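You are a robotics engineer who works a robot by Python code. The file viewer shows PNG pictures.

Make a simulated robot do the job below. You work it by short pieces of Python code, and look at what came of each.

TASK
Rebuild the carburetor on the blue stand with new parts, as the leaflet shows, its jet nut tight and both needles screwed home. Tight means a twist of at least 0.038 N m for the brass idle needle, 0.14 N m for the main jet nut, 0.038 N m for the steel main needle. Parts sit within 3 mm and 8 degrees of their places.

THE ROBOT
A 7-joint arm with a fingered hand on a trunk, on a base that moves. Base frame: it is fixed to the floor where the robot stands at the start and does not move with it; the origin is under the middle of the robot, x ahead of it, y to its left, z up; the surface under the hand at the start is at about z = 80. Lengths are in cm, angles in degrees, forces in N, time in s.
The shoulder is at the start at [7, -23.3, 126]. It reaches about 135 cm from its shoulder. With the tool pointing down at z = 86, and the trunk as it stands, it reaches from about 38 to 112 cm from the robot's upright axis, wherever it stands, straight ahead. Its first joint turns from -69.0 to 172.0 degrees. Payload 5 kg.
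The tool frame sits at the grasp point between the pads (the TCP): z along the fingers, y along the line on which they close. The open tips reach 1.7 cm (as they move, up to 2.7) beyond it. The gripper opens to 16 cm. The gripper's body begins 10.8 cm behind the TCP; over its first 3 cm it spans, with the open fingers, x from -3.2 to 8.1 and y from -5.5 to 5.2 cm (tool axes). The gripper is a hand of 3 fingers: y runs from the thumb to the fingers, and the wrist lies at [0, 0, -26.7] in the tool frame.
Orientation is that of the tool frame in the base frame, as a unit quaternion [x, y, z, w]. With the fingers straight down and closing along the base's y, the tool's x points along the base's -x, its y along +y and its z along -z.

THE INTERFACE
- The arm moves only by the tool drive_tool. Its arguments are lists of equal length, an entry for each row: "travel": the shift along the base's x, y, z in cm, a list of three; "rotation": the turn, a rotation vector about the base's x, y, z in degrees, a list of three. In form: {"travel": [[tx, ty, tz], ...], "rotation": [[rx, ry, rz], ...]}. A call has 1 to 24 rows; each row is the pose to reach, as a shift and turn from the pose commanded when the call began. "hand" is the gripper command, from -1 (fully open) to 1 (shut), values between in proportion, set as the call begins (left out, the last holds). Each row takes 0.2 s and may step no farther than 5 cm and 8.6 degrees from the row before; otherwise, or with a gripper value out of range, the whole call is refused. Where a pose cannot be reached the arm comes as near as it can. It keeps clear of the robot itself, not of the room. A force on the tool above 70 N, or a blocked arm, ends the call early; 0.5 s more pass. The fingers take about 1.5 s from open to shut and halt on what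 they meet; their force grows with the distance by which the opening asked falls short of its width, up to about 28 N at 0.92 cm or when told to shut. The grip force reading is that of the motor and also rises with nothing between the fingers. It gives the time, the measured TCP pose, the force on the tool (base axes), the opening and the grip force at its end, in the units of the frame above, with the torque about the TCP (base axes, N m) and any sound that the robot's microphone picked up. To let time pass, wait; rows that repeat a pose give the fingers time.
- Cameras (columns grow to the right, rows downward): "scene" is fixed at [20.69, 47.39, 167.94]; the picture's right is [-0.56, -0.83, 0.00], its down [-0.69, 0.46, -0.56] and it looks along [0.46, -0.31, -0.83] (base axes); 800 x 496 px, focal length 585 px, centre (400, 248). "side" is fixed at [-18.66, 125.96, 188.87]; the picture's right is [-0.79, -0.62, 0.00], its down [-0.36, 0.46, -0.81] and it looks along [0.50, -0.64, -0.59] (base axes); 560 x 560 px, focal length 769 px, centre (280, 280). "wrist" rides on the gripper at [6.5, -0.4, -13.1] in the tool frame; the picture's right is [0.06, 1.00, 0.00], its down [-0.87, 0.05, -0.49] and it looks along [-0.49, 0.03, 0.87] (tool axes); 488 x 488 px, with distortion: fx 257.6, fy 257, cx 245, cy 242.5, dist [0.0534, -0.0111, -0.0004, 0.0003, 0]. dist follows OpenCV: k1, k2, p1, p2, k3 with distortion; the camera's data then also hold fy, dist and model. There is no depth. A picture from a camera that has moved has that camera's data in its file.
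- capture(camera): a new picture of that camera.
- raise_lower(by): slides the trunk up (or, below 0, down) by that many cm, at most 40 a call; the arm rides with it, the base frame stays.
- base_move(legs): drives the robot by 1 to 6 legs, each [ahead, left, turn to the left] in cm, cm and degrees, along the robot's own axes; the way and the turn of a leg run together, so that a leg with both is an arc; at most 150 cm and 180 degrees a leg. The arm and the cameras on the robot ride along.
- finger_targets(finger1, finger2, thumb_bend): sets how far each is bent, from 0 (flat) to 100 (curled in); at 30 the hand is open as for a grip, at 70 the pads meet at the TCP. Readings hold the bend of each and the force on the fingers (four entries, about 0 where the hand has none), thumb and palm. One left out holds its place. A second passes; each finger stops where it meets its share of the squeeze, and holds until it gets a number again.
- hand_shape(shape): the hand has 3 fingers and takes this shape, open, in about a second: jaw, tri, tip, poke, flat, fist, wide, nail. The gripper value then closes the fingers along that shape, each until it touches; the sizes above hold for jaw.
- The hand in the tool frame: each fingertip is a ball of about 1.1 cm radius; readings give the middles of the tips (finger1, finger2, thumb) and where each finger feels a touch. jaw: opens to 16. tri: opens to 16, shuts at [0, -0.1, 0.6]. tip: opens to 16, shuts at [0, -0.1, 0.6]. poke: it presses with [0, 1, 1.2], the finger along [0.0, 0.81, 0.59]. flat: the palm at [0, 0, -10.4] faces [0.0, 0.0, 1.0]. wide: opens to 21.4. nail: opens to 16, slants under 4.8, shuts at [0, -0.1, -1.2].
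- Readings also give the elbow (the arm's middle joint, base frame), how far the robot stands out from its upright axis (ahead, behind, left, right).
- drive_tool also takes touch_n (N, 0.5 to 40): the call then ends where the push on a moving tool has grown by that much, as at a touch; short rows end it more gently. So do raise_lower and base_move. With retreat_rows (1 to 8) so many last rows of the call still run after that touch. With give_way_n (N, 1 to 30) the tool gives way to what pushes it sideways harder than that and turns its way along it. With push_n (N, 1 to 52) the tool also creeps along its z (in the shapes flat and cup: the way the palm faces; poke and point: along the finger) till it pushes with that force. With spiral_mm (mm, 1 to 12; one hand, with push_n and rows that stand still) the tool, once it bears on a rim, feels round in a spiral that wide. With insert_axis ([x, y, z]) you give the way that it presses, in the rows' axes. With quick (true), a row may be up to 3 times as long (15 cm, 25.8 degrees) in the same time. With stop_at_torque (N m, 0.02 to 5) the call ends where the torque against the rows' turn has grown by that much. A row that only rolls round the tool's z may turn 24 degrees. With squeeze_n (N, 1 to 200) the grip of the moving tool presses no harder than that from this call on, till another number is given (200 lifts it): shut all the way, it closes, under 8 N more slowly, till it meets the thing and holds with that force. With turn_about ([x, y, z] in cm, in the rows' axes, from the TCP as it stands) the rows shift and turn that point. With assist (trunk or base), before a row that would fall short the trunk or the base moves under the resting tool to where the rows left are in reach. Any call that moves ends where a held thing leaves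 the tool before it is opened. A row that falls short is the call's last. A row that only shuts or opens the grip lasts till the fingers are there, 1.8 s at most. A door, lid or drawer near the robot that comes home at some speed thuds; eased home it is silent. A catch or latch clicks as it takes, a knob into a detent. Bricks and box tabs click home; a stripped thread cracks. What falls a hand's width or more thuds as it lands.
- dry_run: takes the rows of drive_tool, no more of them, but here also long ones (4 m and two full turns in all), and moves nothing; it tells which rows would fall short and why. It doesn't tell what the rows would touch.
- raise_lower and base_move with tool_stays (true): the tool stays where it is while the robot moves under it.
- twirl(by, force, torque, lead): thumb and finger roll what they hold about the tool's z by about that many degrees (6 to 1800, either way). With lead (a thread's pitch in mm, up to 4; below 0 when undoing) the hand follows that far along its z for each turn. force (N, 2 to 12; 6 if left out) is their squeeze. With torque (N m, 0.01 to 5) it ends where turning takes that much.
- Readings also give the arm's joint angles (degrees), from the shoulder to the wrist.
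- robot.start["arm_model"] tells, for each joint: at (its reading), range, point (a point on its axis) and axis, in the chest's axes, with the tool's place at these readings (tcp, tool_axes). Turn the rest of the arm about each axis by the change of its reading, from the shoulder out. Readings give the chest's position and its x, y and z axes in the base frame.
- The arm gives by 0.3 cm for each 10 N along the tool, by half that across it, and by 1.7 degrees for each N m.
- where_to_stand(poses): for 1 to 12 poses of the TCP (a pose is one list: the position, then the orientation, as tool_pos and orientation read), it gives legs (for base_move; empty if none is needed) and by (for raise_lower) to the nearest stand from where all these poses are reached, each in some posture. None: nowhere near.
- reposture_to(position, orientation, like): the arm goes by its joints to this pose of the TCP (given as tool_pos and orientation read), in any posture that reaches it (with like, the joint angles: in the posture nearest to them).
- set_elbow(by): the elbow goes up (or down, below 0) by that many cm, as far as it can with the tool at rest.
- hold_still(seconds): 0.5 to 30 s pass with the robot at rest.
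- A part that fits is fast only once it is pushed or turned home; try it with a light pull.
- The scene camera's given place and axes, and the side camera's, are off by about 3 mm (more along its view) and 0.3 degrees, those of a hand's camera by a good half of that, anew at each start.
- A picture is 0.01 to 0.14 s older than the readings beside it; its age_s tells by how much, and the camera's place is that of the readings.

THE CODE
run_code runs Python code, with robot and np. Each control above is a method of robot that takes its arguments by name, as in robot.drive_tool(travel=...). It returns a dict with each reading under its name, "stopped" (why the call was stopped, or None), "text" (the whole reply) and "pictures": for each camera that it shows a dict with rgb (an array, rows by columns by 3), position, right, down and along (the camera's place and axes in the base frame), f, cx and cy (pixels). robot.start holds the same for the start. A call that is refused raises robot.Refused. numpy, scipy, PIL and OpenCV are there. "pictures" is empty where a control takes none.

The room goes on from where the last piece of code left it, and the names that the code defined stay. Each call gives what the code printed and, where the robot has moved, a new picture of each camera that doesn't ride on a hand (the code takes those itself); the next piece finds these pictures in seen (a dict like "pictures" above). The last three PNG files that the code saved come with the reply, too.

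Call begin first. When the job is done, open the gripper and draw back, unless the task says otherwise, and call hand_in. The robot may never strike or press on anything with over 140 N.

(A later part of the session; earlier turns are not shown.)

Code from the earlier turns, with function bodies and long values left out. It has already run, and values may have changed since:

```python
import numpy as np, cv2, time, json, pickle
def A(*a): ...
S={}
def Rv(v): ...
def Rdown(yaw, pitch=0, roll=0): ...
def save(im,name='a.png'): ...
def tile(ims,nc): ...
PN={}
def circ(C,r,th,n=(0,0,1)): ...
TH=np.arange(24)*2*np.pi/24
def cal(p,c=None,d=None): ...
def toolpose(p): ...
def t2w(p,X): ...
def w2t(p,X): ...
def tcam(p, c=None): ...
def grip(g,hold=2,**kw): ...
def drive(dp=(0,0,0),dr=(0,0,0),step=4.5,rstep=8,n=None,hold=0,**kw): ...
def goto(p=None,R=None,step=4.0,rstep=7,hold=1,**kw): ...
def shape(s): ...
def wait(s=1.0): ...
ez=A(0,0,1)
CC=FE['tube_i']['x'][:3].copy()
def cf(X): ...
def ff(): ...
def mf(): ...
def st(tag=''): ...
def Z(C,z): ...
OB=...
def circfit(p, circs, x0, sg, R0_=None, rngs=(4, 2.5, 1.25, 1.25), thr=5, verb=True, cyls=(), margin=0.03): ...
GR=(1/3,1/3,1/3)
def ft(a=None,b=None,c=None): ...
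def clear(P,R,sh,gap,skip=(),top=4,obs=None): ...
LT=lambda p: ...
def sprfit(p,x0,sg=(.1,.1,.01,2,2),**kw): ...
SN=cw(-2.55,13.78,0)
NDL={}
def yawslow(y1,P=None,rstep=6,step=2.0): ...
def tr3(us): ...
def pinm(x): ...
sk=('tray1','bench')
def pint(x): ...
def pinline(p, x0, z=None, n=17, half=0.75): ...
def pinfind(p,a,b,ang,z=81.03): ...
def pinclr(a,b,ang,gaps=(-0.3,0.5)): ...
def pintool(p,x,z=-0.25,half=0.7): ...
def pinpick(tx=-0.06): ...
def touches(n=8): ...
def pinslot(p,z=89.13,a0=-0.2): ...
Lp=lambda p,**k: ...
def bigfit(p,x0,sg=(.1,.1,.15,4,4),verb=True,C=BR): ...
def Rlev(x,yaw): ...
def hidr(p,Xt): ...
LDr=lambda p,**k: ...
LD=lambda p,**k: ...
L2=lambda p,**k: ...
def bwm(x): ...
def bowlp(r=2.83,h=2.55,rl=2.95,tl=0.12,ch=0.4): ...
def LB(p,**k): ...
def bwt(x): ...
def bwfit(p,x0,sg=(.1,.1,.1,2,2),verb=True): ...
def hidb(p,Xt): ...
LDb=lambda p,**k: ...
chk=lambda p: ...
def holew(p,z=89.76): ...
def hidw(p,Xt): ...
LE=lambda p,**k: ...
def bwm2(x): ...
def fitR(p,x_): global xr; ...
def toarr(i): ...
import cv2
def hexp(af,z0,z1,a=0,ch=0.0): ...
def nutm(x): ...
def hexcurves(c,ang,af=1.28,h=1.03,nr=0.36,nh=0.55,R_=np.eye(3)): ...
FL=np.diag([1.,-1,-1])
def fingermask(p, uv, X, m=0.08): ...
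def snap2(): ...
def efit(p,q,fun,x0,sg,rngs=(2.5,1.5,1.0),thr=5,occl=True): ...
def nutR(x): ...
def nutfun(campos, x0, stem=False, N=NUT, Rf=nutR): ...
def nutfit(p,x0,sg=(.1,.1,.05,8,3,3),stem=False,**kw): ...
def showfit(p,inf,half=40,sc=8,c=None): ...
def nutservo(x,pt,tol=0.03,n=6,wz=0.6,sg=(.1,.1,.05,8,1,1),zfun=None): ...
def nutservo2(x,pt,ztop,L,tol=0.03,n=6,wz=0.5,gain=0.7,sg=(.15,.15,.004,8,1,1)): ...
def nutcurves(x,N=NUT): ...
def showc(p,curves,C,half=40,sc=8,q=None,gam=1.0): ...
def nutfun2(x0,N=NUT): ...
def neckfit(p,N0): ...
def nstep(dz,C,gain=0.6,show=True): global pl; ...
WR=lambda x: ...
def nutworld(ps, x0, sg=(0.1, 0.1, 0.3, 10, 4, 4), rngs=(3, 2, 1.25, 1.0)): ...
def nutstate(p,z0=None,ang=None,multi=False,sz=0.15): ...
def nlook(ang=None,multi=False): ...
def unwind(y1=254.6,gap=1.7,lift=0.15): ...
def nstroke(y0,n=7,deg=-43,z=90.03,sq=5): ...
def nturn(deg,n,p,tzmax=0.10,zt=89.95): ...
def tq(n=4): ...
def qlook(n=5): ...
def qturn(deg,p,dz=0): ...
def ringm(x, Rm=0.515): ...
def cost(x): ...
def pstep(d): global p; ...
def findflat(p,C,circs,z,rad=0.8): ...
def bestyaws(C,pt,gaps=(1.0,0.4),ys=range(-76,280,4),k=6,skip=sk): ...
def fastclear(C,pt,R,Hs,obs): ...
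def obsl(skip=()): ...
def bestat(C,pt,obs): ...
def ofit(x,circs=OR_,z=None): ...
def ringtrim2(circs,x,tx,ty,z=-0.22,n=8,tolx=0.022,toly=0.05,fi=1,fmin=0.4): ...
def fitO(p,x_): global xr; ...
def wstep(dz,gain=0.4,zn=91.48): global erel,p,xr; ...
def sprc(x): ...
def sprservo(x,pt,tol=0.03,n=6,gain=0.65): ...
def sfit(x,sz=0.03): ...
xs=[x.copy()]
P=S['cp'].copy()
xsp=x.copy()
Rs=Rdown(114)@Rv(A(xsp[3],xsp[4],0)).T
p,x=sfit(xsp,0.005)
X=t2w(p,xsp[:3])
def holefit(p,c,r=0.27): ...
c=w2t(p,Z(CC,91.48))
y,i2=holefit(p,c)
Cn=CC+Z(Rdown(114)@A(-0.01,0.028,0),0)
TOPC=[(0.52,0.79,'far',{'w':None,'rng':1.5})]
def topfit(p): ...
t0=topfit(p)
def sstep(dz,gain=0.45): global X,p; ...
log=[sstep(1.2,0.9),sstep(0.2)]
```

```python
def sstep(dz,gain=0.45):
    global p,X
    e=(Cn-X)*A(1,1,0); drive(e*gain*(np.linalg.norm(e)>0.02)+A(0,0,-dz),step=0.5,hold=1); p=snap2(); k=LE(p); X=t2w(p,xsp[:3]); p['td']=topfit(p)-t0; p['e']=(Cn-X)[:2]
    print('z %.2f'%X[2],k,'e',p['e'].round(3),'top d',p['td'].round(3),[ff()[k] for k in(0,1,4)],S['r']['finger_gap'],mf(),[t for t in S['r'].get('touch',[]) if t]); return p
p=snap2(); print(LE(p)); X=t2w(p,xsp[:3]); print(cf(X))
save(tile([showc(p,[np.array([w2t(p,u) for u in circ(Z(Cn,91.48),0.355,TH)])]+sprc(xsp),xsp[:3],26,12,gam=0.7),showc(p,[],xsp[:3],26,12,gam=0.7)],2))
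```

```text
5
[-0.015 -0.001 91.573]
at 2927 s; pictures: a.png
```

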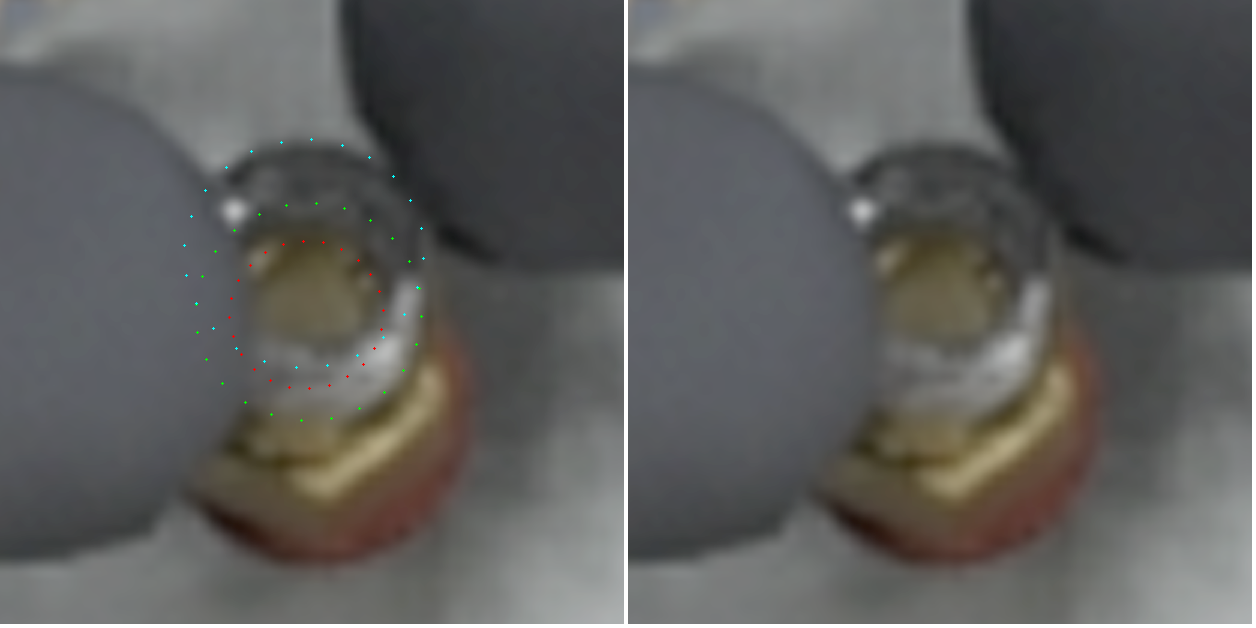

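```python
log=[]
for i in range(8):
    log.append(sstep(0.07,0.3))
    if X[2]<91.27 or np.linalg.norm(p['td'])>0.06 or abs(ff()[0]-1.9)>0.7 or abs(ff()[4]-1.9)>0.7: break
save(tile([showc(q,[],xsp[:3],26,8,gam=0.7) for q in log[-8:]],4))
```

```text
z 91.58 4 e [-0.034  0.016] top d [0.001 0.018] [1.9, 0.0, 1.9] 0.05 [-0.7, 0.7, -0.2] [[1.16, 0.51, -0.47], [0.68, -0.55, -0.22]]
z 91.52 4 e [-0.025  0.035] top d [0.004 0.031] [1.8, 0.0, 1.9] 0.05 [0.5, 0.4, -0.6] [[1.09, 0.48, -0.45], [0.67, -0.49, -0.24]]
z 91.42 6 e [0.041 0.018] top d [0.002 0.005] [1.8, 0.0, 2.2] 0.05 [-0.2, 0.3, -0.8] [[1.09, 0.53, -0.31], [0.64, -0.48, -0.15]]
z 91.39 6 e [-0.015 -0.028] top d [0.004 0.023] [2.1, 0.0, 1.8] 0.05 [0.2, -0.2, -0.1] [[1.06, 0.57, -0.43], [0.69, -0.58, -0.23]]
z 91.25 3 e [-0.043  0.046] top d [-0.004 -0.034] [1.9, 0.0, 1.9] 0.05 [0.9, 0.4, -0.7] [[1.16, 0.52, -0.43], [0.73, -0.43, -0.18]]
at 2931 s; pictures: scene, side, a.png
```

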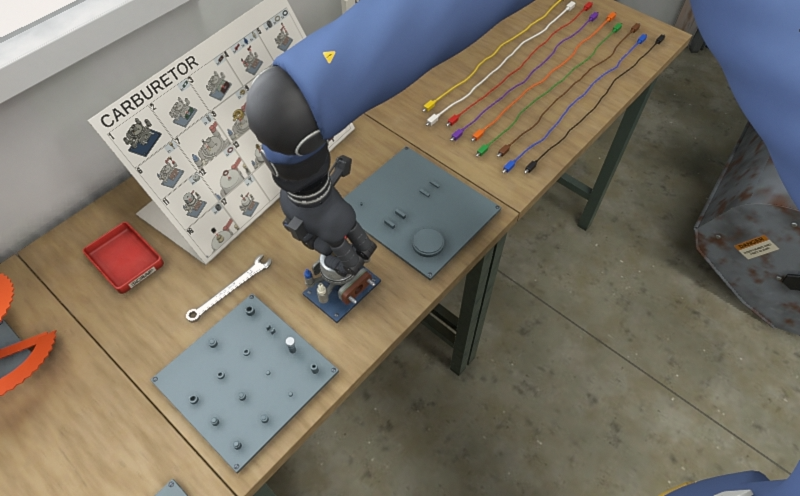

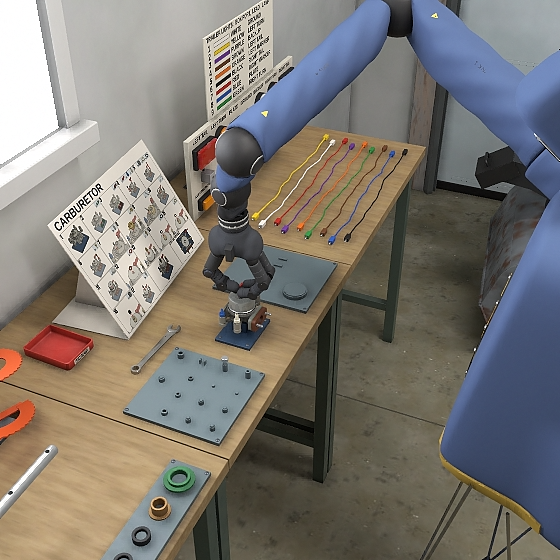

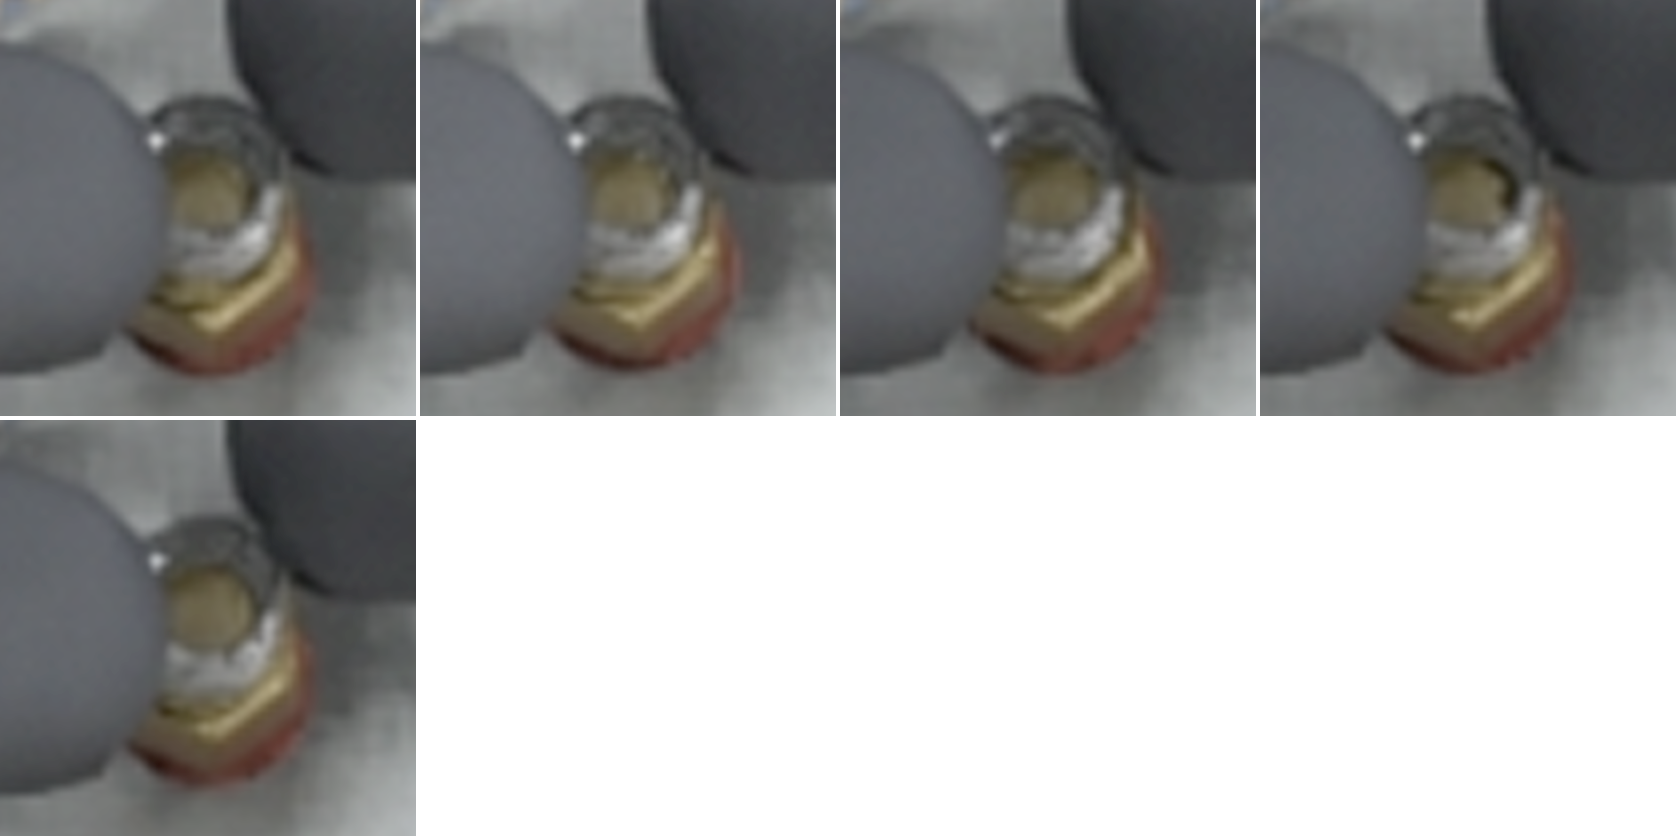

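```python
grip(1.5,hold=3,squeeze_n=3); st(); drive(A(0,0,2.0),step=0.5); goto(Z(CC,93.6),Rdown(114),rstep=3,step=1); drive(hold=1)
vs=[]
for y in (114,200):
    yawslow(y,Z(CC,93.6),rstep=8); drive(hold=1); q=snap2(); print(LE(q)); vs.append(q)
    x,inf=sprfit(q,A(*w2t(q,Z(CC,91.22)),0,0),sg=(.08,.08,.02,4,4),verb=False); print(cf(t2w(q,x[:3])),x,len(inf['good']))
save(tile([showc(q,[circ(Z(CC,91.22),0.52,TH),circ(Z(CC,92.07),0.52,TH)],Z(CC,91.3),30,12,q=cal(q),gam=0.8) for q in vs],2))
```

```text
z 91.4 gap 1.42 gf 0.1 ff [0.0, 0.1, 0.0, 0.0, 0.0, 0.0] F [0.19, -0.06, 0.0] T [0.0, -0.01, -0.03] tips [[1.49, 1.85, -1.13], [-1.49, 1.78, -1.13], [-0.02, -2.0, -1.28]]  
7
[ 0.02  -0.003 91.21 ] [ 0.007 -0.     2.356 -1.015  0.812] 33
11
[ 0.029 -0.039 91.214] [ 0.014  0.191  2.244 -3.066 -1.512] 30
at 2939 s; pictures: scene, side, a.png
```

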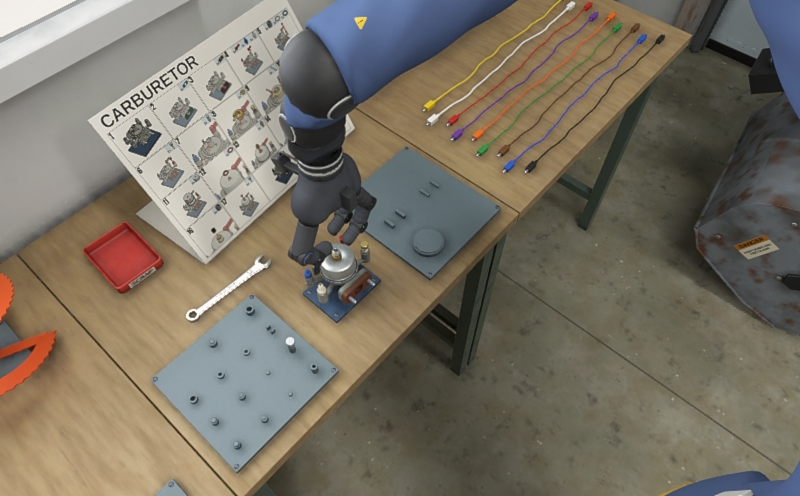

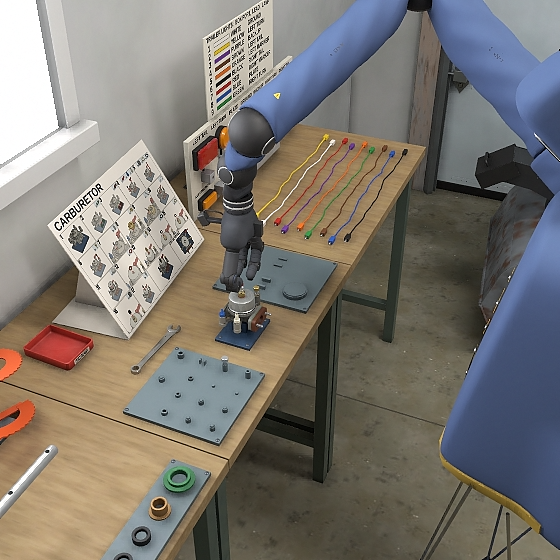

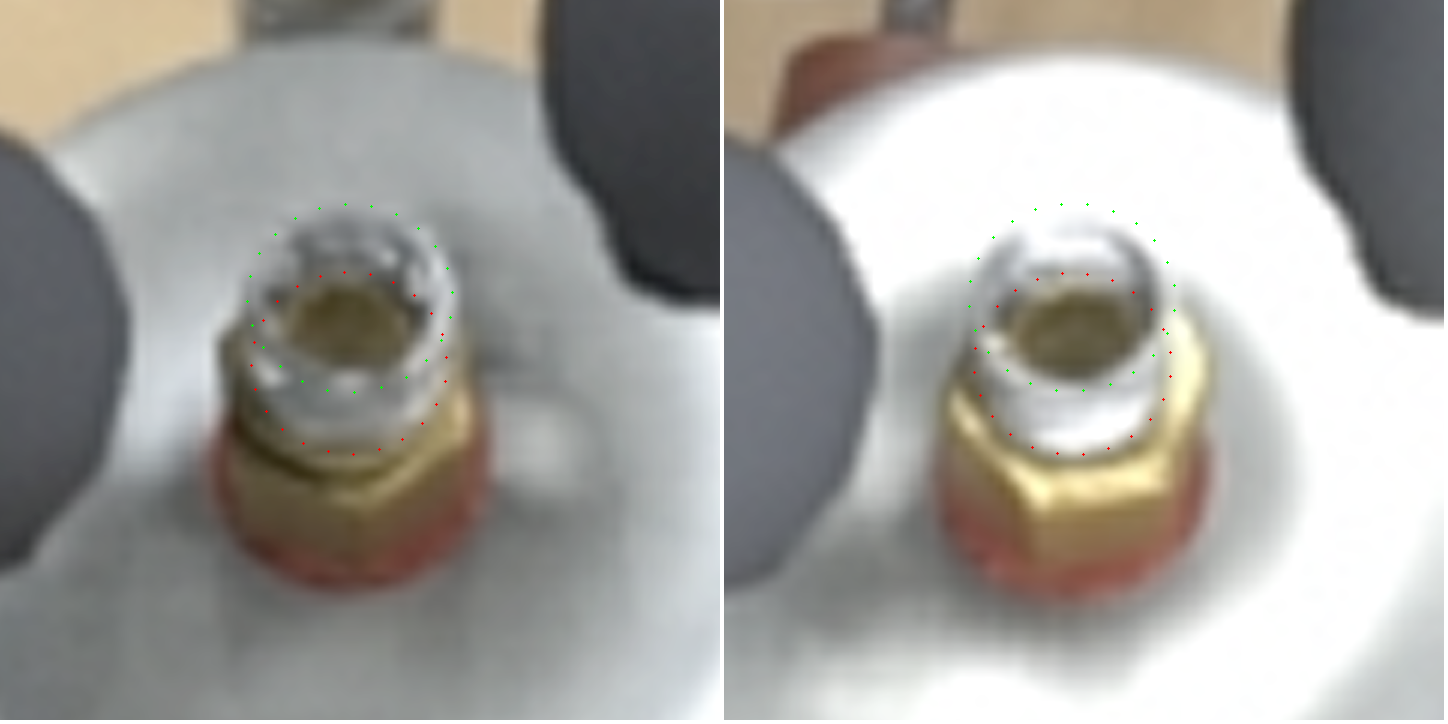

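```python
OB['sprN']=('cyl',CC.copy(),0.55,92.1,89.8)
print(NDL['steel'], SN)
goto(Z(CC,99),step=2.5); yawslow(140,Z(SN,99),rstep=8,step=3)
shape('tip'); grip(5,hold=5); st()
NV2=[]
for y in (140,60):
    R=Rdown(y); yawslow(y,Z(SN,88.0)-R@A(0.8,0,0),rstep=8,step=2.5); drive(hold=1); q=snap2(); print(LT(q)); NV2.append(q)
save(tile([showc(q,[circ(Z(SN,84.3),0.707,TH),circ(A(62.738,40.172,82.65),0.56,TH)],Z(SN,83.3),35,10,q=cal(q),gam=0.8) for q in NV2],2))
```

```text
[62.707 40.056 84.304  3.782 -5.251  0.707  0.702  0.259 62.738 40.172  0.551 82.652] [62.761 40.171  0.   ]
 z 98.86 gap 4.89 gf 0.0 ff [0.0, 0.0, 0.1, 0.0, 0.0, 0.0] F [0.03, 0.07, 0.12] T [-0.01, 0.0, -0.04] tips [[1.54, 3.59, 0.64], [-1.55, 3.54, 0.63], [-0.06, -3.59, 0.6]]  
5
6
at 2953 s; pictures: scene, side, a.png
```

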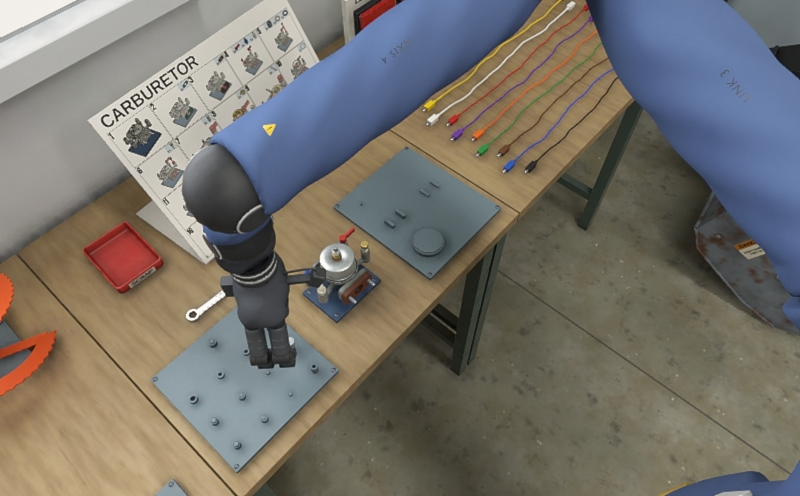

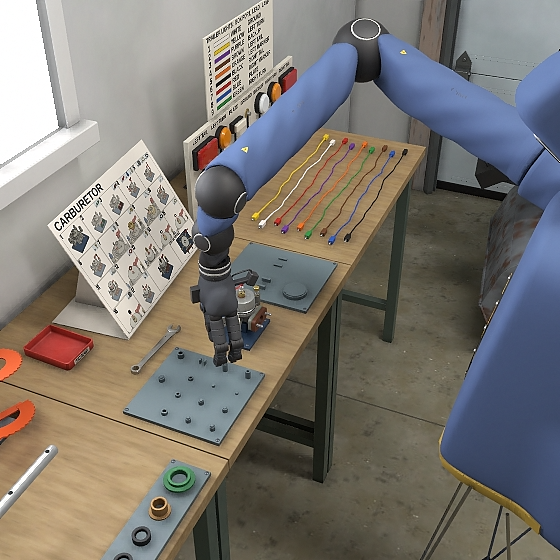

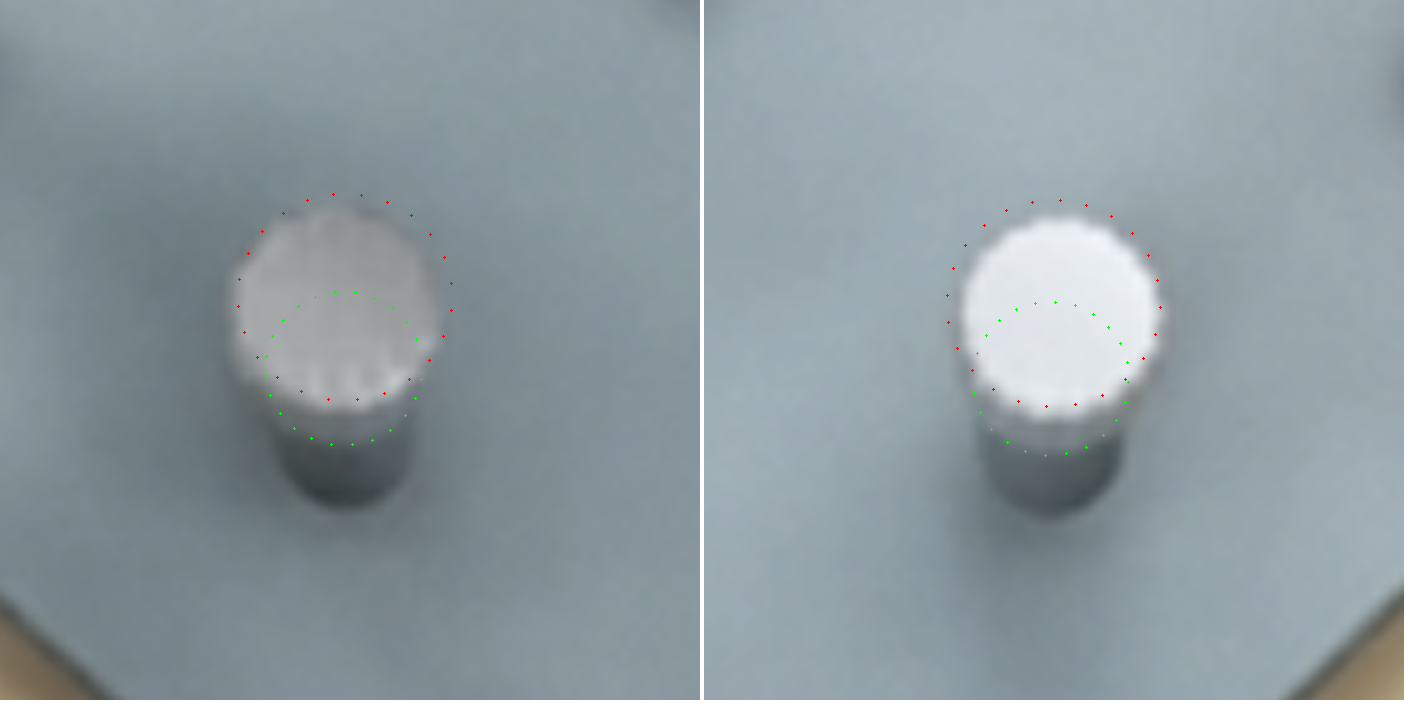

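```python
def topfun(r,Rr=np.eye(3),n=36):
    th=np.radians(np.arange(0,360,360/n)); U=np.c_[np.cos(th),np.sin(th),0*th]@Rr.T; T=np.c_[-np.sin(th),np.cos(th),0*th]@Rr.T
    return lambda x:(x[:3]+U*x[3],T,np.tile(GR,(n,1)),np.zeros(n),np.ones(n,bool))
HT=A(62.707,40.056,84.30)
for q in NV2:
    y,inf=efit(q,cal(q),topfun(0),np.r_[HT,0.67],A(.1,.1,.003,.03),occl=False,thr=3); print(y,inf['inl'])
hs=A(0.786,-0.04,0.25); R=Rdown(140)
yawslow(140,Z(HT,87.5)-R@hs,rstep=8); grip(1.9,hold=3); st()
print(clear(HT-R@hs,R,'tip',1.9,skip=sk,top=3))
def hfit(p,c,r=0.67,sz=0.003,Rr=np.eye(3)):
    return efit(p,tcam(p),topfun(0,Rr),np.r_[c[:3],r],A(.08,.08,sz,.006),thr=3)
def headservo(C,pt,L,tol=0.035,n=7,gain=0.6,wz=0.5):
    for i in range(n):
        p=snap2(); k=L(p); c=w2t(p,C); y,inf=hfit(p,c); 
        if inf['inl']<12: y=np.r_[c,0]
        e=y[:3]-A(pt); print('  head',y.round(3),inf['inl'],k,(y[:3]-c)[:2].round(3),[ff()[k] for k in (0,1,4)])
        if np.linalg.norm(e*A(1,1,wz))<tol or i==n-1: break
        drive(S['cR']@e*(gain if np.linalg.norm(e)<0.3 else 0.9),step=0.5,hold=1)
    p['fit']=inf; return p,y
p,y=headservo(HT,hs+A(0,0,2.0),LT,tol=0.08,n=3)
p,y=headservo(HT,hs,LT)
save(showfit(p,p['fit'],45,9))
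```

```text
[62.809 40.068 84.3    0.665] 26
[62.758 40.071 84.3    0.646] 28
 z 87.68 gap 1.99 gf 0.2 ff [0.0, 0.1, 0.0, 0.1, 0.1, 0.1] F [0.1, -0.03, -0.03] T [0.0, 0.02, 0.0] tips [[1.48, 2.01, 0.64], [-1.45, 2.01, 0.59], [0.03, -2.22, 0.52]]  
[(0.29, 'steelN', 2), (1.06, 'brH', 1), (2.91, 'cradle', 2)]
  head [ 0.891 -0.038  3.341  0.668] 26 4 [ 0.074 -0.063] [0.0, 0.1, 0.1]
  head [ 0.815 -0.115  2.388  0.669] 30 4 [ 0.043 -0.097] [0.0, 0.0, 0.0]
  head [ 0.805 -0.059  2.275  0.668] 30 5 [ 0.034 -0.101] [0.1, 0.0, 0.0]
  head [ 0.805 -0.059  2.271  0.668] 29 5 [ 0.036 -0.103] [0.1, 0.0, 0.0]
  head [0.755 0.032 0.469 0.673] 21 3 [ 0.038 -0.06 ] [0.0, 0.0, 0.0]
  head [ 0.756 -0.008  0.348  0.673] 22 3 [ 0.055 -0.06 ] [0.1, 0.1, 0.1]
  head [ 0.805 -0.025  0.36   0.672] 23 3 [ 0.043 -0.049] [0.0, 0.1, 0.0]
  head [ 0.795 -0.029  0.188  0.672] 19 3 [ 0.044 -0.05 ] [0.0, 0.1, 0.1]
at 2961 s; pictures: scene, side, a.png
```

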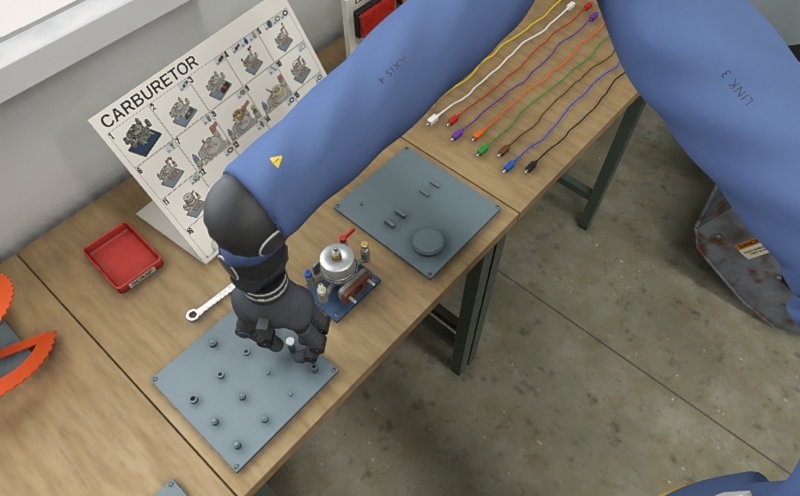

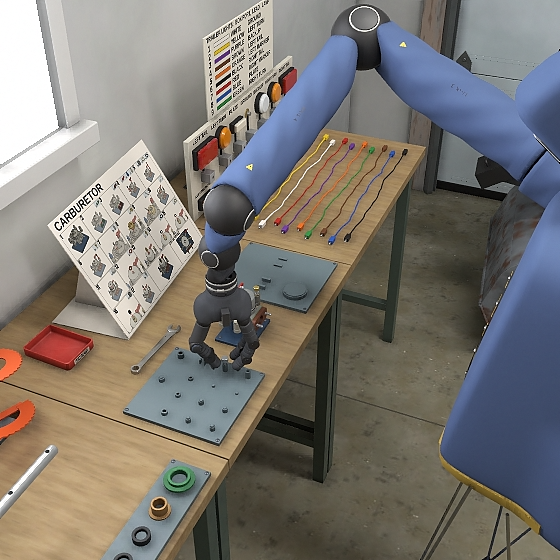

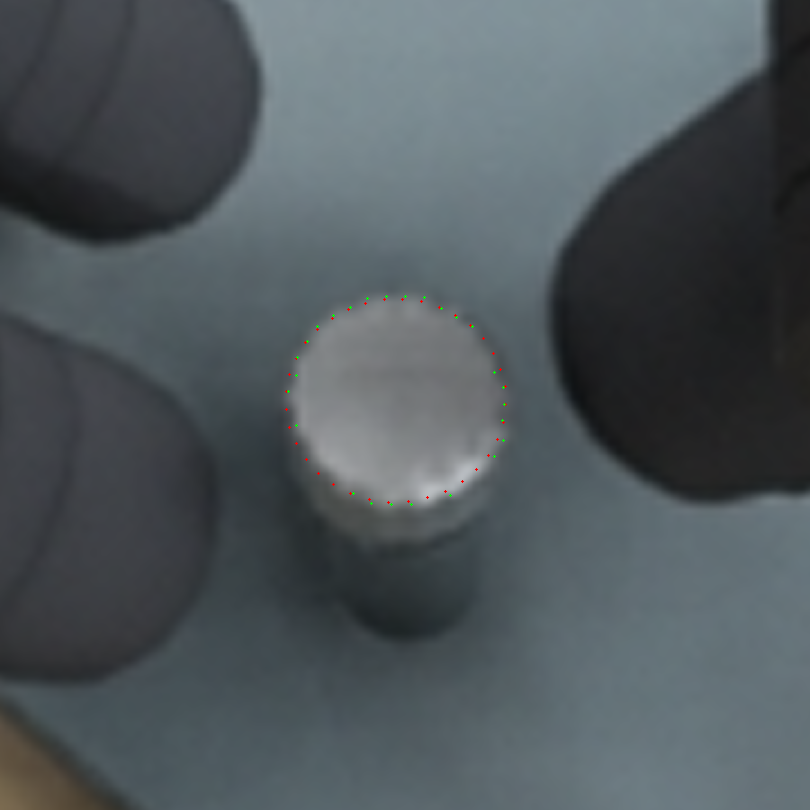

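```python
log=[]
for t in ((67.3,65.5,66.5),(68.2,None,67.2),(69.0,None,67.8),(69.8,None,68.5)):
    ft(*t); p=snap2(); y,inf=hfit(p,y); p['fit']=inf; log.append(p); print(t,y.round(3),inf['inl'],end=''); st()
    if min(ff()[0],ff()[4])>2.3: break
save(tile([showfit(q,q['fit'],35,6) for q in log],4))
```

```text
(67.3, 65.5, 66.5) [ 0.823 -0.032  0.188  0.669] 18 z 84.6 gap 2.57 gf 0.0 ff [0.0, 0.1, 0.0, 0.1, 0.0, 0.1] F [0.39, 0.13, 0.11] T [0.0, 0.0, -0.01] tips [[1.44, 1.8, 0.61], [-1.45, 2.01, 0.59], [0.01, -2.06, 0.44]]  
(68.2, None, 67.2) [ 0.773 -0.037  0.188  0.672] 22 z 84.6 gap 2.14 gf 0.4 ff [0.2, 0.1, 0.0, 0.0, 0.1, 0.0] F [0.1, 0.01, 0.1] T [-0.03, 0.01, 0.0] tips [[1.44, 1.49, 0.59], [-1.45, 2.01, 0.59], [0.05, -1.86, 0.57]]  
(69.0, None, 67.8) [ 0.787 -0.078  0.188  0.677] 21 z 84.6 gap 2.07 gf 0.6 ff [0.4, 0.0, 0.0, 0.0, 0.4, 0.1] F [0.42, 0.06, 0.29] T [0.01, 0.03, -0.03] tips [[1.5, 1.36, 0.58], [-1.45, 2.01, 0.59], [0.05, -1.86, 0.57]]  {'touch': [[1.03, 0.67, 0.66], None, [0.46, -0.65, 0.51]]}
(69.8, None, 68.5) [ 0.766 -0.022  0.188  0.672] 17 z 84.63 gap 1.94 gf 1.7 ff [1.5, 0.0, 0.1, 0.0, 1.7, 0.0] F [0.07, 0.14, 0.6] T [0.0, -0.02, 0.0] tips [[1.54, 1.38, 0.71], [-1.45, 2.01, 0.59], [-0.06, -1.65, 0.46]]  {'touch': [[0.96, 0.59, 0.65], None, [0.43, -0.6, 0.68]]}
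at 2965 s; pictures: scene, side, a.png
```

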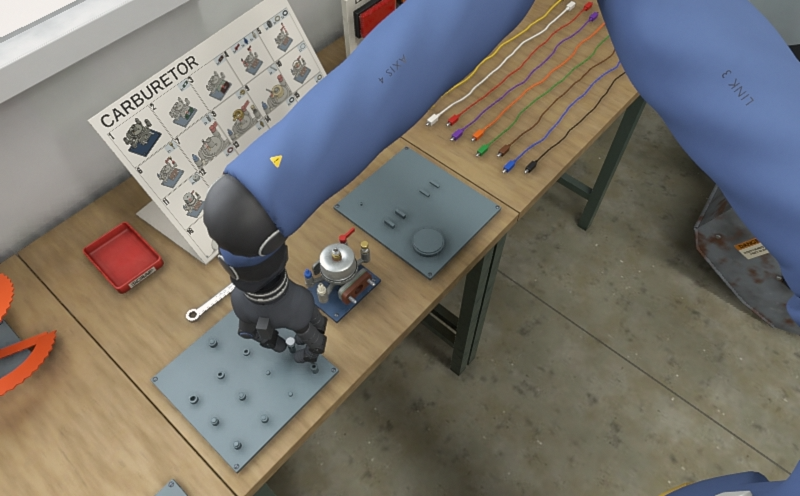

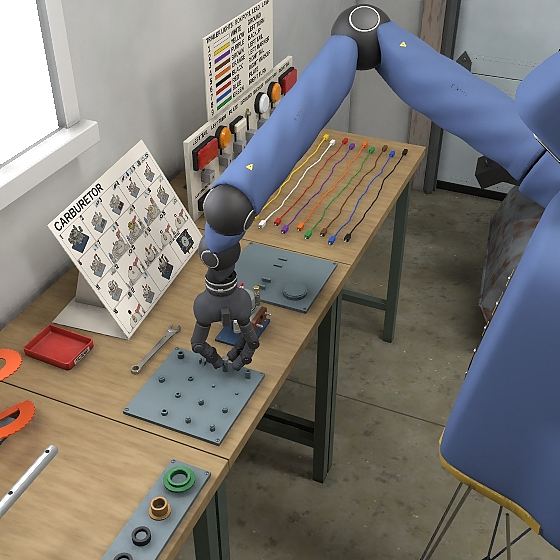

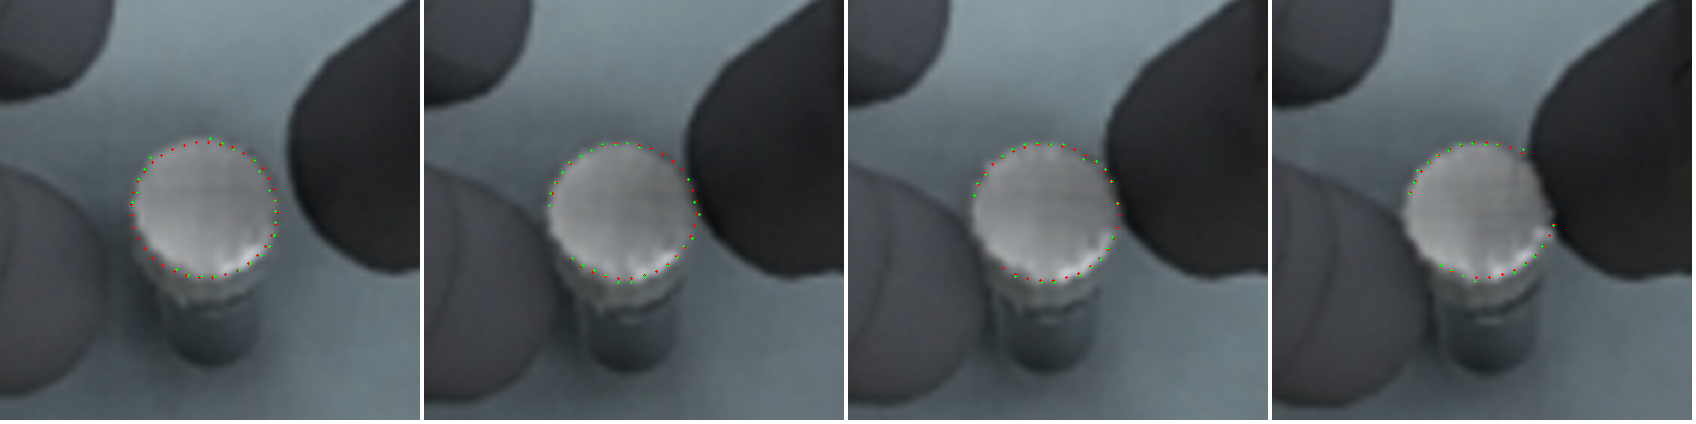

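```python
ft(70.5,None,69.1); st(); log=[]
for dz in (0.5,0.7,1.0,2.0):
    drive(A(0,0,dz),step=0.3 if dz<1.5 else 0.6,hold=1); p=snap2(); y,inf=hfit(p,y); p['fit']=inf; log.append(p); print(y.round(3),inf['inl'],end=''); st()
    if min(ff()[0],ff()[4])<1: break
save(tile([showc(q,[],A(0.78,0,1.3),35,6,gam=0.8) for q in log],4))
```

```text
z 84.61 gap 1.82 gf 3.4 ff [2.6, 0.1, 0.1, 0.0, 3.8, 0.0] F [0.1, 0.72, 0.72] T [0.03, -0.03, 0.02] tips [[1.52, 1.48, 0.73], [-1.45, 2.01, 0.59], [-0.02, -1.32, 0.44]]  {'touch': [[1.19, 0.84, 0.7], None, [0.38, -0.47, 0.58]]}
[0.784 0.171 0.188 0.668] 13 z 84.98 gap 1.83 gf 3.0 ff [3.0, 0.1, 0.0, 0.1, 2.8, 0.0] F [-0.8, -1.0, -1.0] T [0.02, -0.02, 0.01] tips [[1.51, 1.63, 0.75], [-1.45, 2.01, 0.59], [-0.02, -1.32, 0.44]]  {'touch': [[1.1, 0.78, 0.72], None, [0.46, -0.55, 0.61]]}
[0.802 0.198 0.188 0.667] 15 z 85.73 gap 1.83 gf 2.8 ff [2.8, 0.0, 0.1, 0.0, 2.7, 0.0] F [0.7, -0.6, -0.1] T [0.02, -0.01, 0.01] tips [[1.51, 1.63, 0.75], [-1.45, 2.01, 0.59], [-0.02, -1.32, 0.44]]  {'touch': [[1.09, 0.8, 0.73], None, [0.36, -0.47, 0.53]]}
[0.776 0.196 0.188 0.67 ] 17 z 86.78 gap 1.83 gf 3.1 ff [2.9, 0.1, 0.0, 0.1, 2.9, 0.0] F [-0.8, 0.2, -0.1] T [0.0, 0.0, 0.01] tips [[1.51, 1.63, 0.75], [-1.45, 2.01, 0.59], [-0.02, -1.32, 0.44]]  {'touch': [[1.14, 0.89, 0.71], None, [0.36, -0.48, 0.57]]}
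[0.776 0.204 0.188 0.672] 18 z 88.65 gap 1.83 gf 3.1 ff [3.0, 0.0, 0.1, 0.0, 2.8, 0.1] F [0.4, 0.2, -0.7] T [0.02, -0.01, -0.01] tips [[1.51, 1.63, 0.75], [-1.45, 2.01, 0.59], [-0.02, -1.32, 0.44]]  {'touch': [[1.03, 0.79, 0.69], None, [0.36, -0.46, 0.62]]}
at 2970 s; pictures: scene, side, a.png
```

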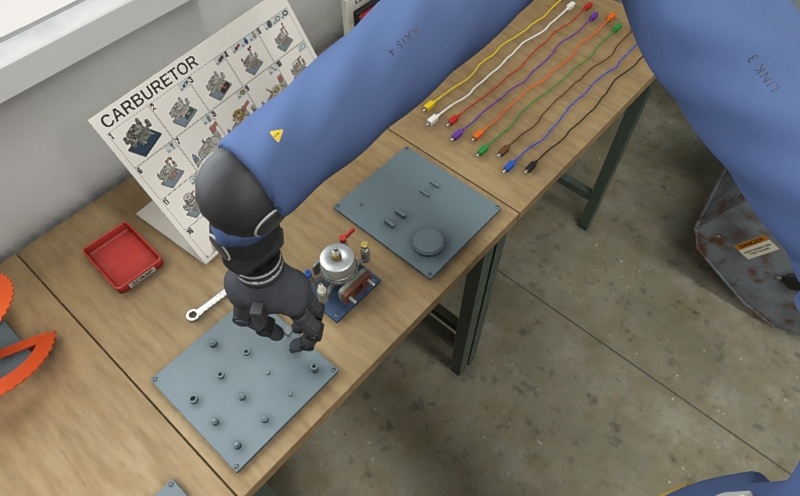

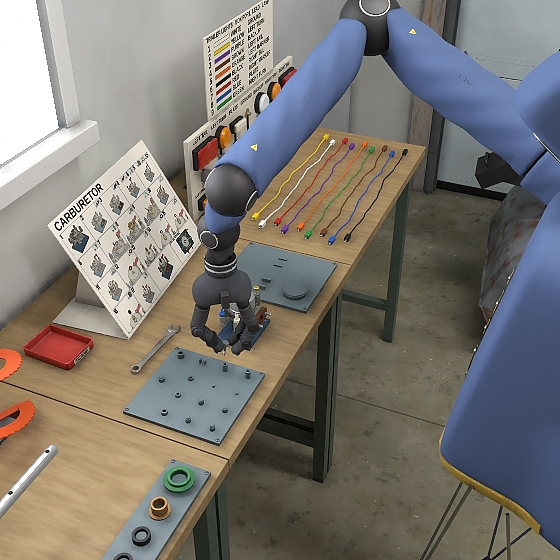

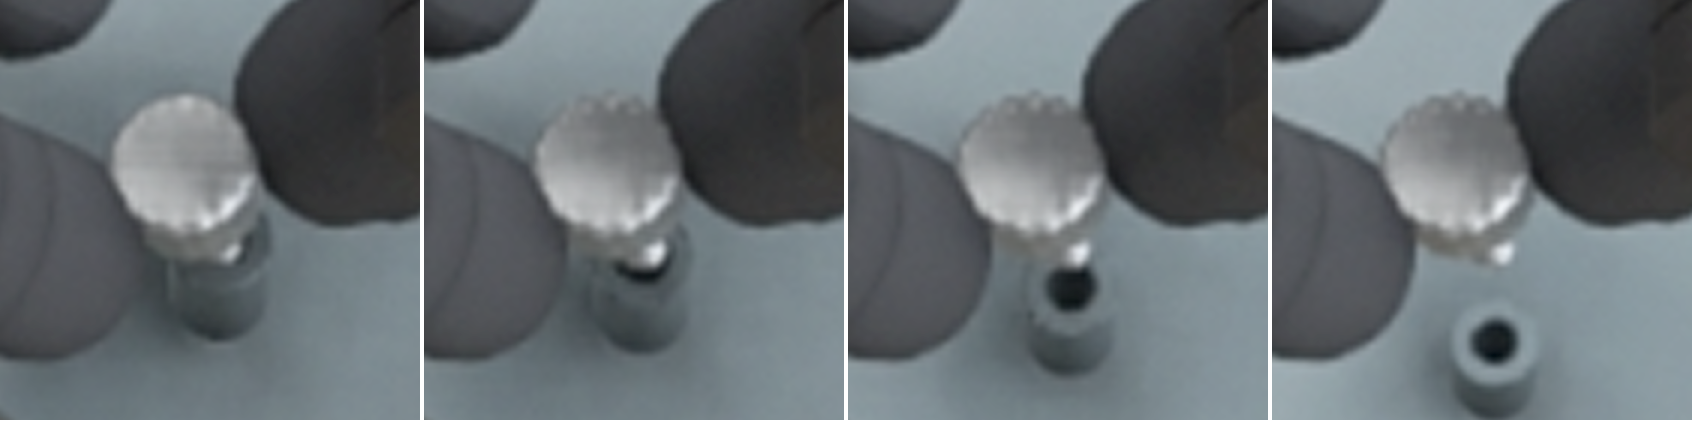

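```python
OB['steelN']=('cyl',A(62.738,40.172,0),0.56,82.65)
P=S['cp'].copy(); goto(A(P[0],P[1],99.5),step=2.0); goto(A(69.3,32.8,99.5),step=2.0); drive(hold=1); st()
def avgsnap(n=6):
    ps=[snap2() for i in range(n)]; p=ps[0]; p['rgb']=np.mean([q['rgb'].astype(float) for q in ps],0).round().astype(np.uint8); return p
p=avgsnap(); y,inf=hfit(p,y); print(y,inf['inl']); pw1=p
def ndlc(y,tl,L=3.4):
    Rr=Rv(A(tl[0],tl[1],0)); a=Rr@ez; return [circ(y[:3],0.67,TH,a),circ(y[:3]+a*0.70,0.707,TH,a),np.array([y[:3]+a*l for l in np.arange(2.0,L+.01,0.2)]),circ(y[:3]+a*2.6,0.24,TH,a)]
save(tile([showc(p,[],A(0.78,0.1,1.5),22,16),showc(p,ndlc(y,(0,0)),A(0.78,0.1,1.5),22,16)],2))
ic=toarr(PN[17])[0:170,560:720]; save(cv2.resize(ic,None,fx=4,fy=4,interpolation=cv2.INTER_CUBIC),'b.png')
```

```text
z 99.29 gap 1.83 gf 3.4 ff [2.9, 0.0, 0.1, 0.0, 2.8, 0.0] F [-0.24, -0.11, -0.33] T [-0.04, -0.02, 0.0] tips [[1.51, 1.63, 0.75], [-1.45, 2.01, 0.59], [-0.02, -1.32, 0.44]]  {'touch': [[1.03, 0.79, 0.67], None, [0.39, -0.57, 0.65]]}
[0.778 0.208 0.188 0.673] 17
at 2974 s; pictures: scene, side, a.png, b.png
```

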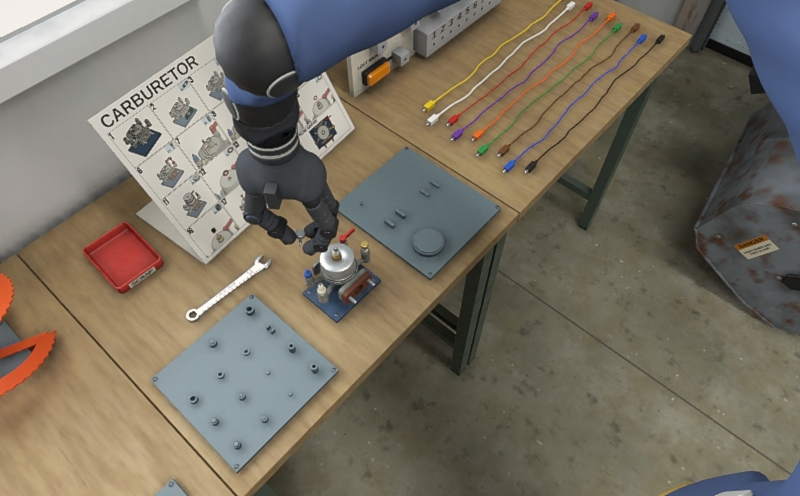

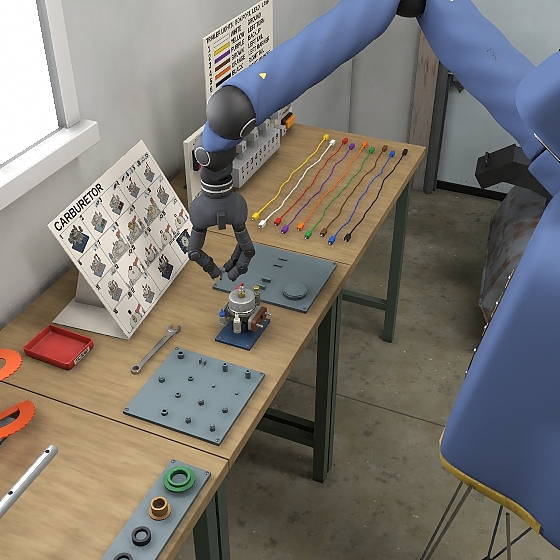

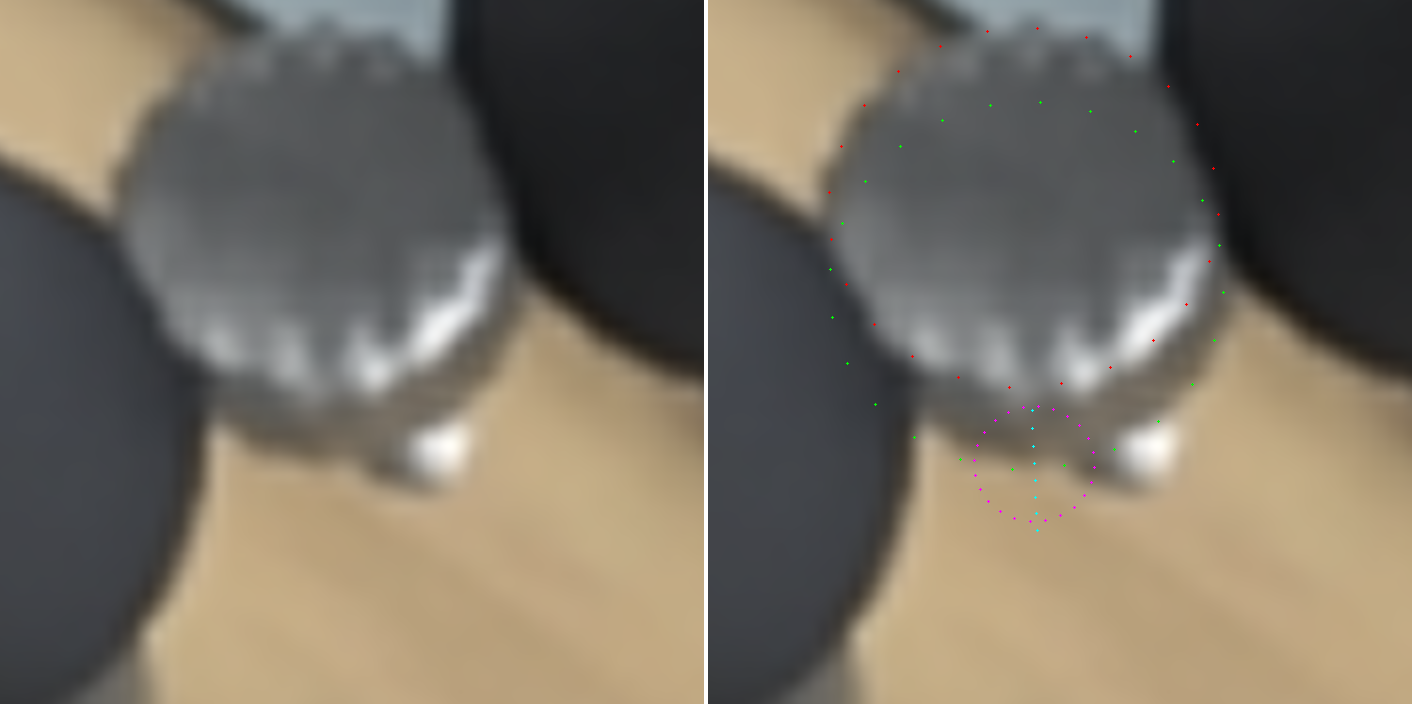

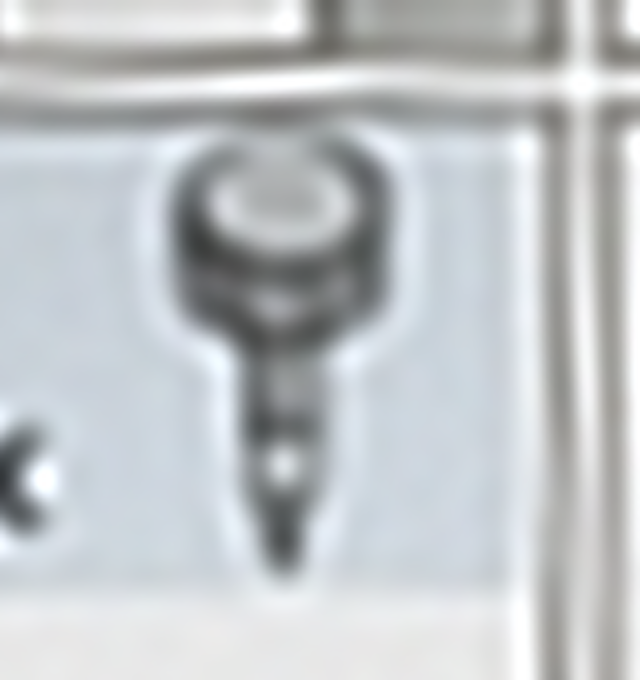

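```python
def fixedavg(cam,n=10):
    ps=[robot.capture(camera=cam)['pictures'][cam] for i in range(n)]; p=dict(ps[0]); p['rgb']=np.mean([q['rgb'].astype(float) for q in ps],0); return p
def fproj(c,X):
    d=np.atleast_2d(X)-A(c['position']); z=d@A(c['along']); return np.c_[c['cx']+c['f']*(d@A(c['right']))/z,c['cy']+c['f']*(d@A(c['down']))/z]
Pm=A(S['r']['tool_pos']); Rm=S['cR']; ims=[]
def axisfrom(tl): return Rv(A(tl[0],tl[1],0))@ez
print(axisfrom((8,-2.6)))
FC={}
for cam in ('side','scene'):
    c=fixedavg(cam); FC[cam]=c; u0=fproj(c,Pm+Rm@(y[:3]+A(0,0,1.7)))[0]; half=18; sc=20; c0=np.round(u0).astype(int)-half
    im=cv2.warpAffine(c['rgb'].astype(np.uint8),np.array([[sc,0,-(c0[0]-0.5)*sc-0.5],[0,sc,-(c0[1]-0.5)*sc-0.5]],float),(2*half*sc,2*half*sc),flags=cv2.INTER_CUBIC)
    for tl,col in (((0,0),(255,0,0)),((8,-2.6),(0,255,0))):
        for u in fproj(c,np.array([Pm+Rm@(y[:3]+axisfrom(tl)*l) for l in (0,0.7,1.3,2,2.6,3.4)])): cv2.circle(im,tuple(np.round((u-c0+0.5)*sc-0.5).astype(int).tolist()),2,col,-1)
    ims.append(im)
save(tile(ims,2))
```

```text
[-0.045 -0.139  0.989]
at 2974 s; pictures: a.png
```

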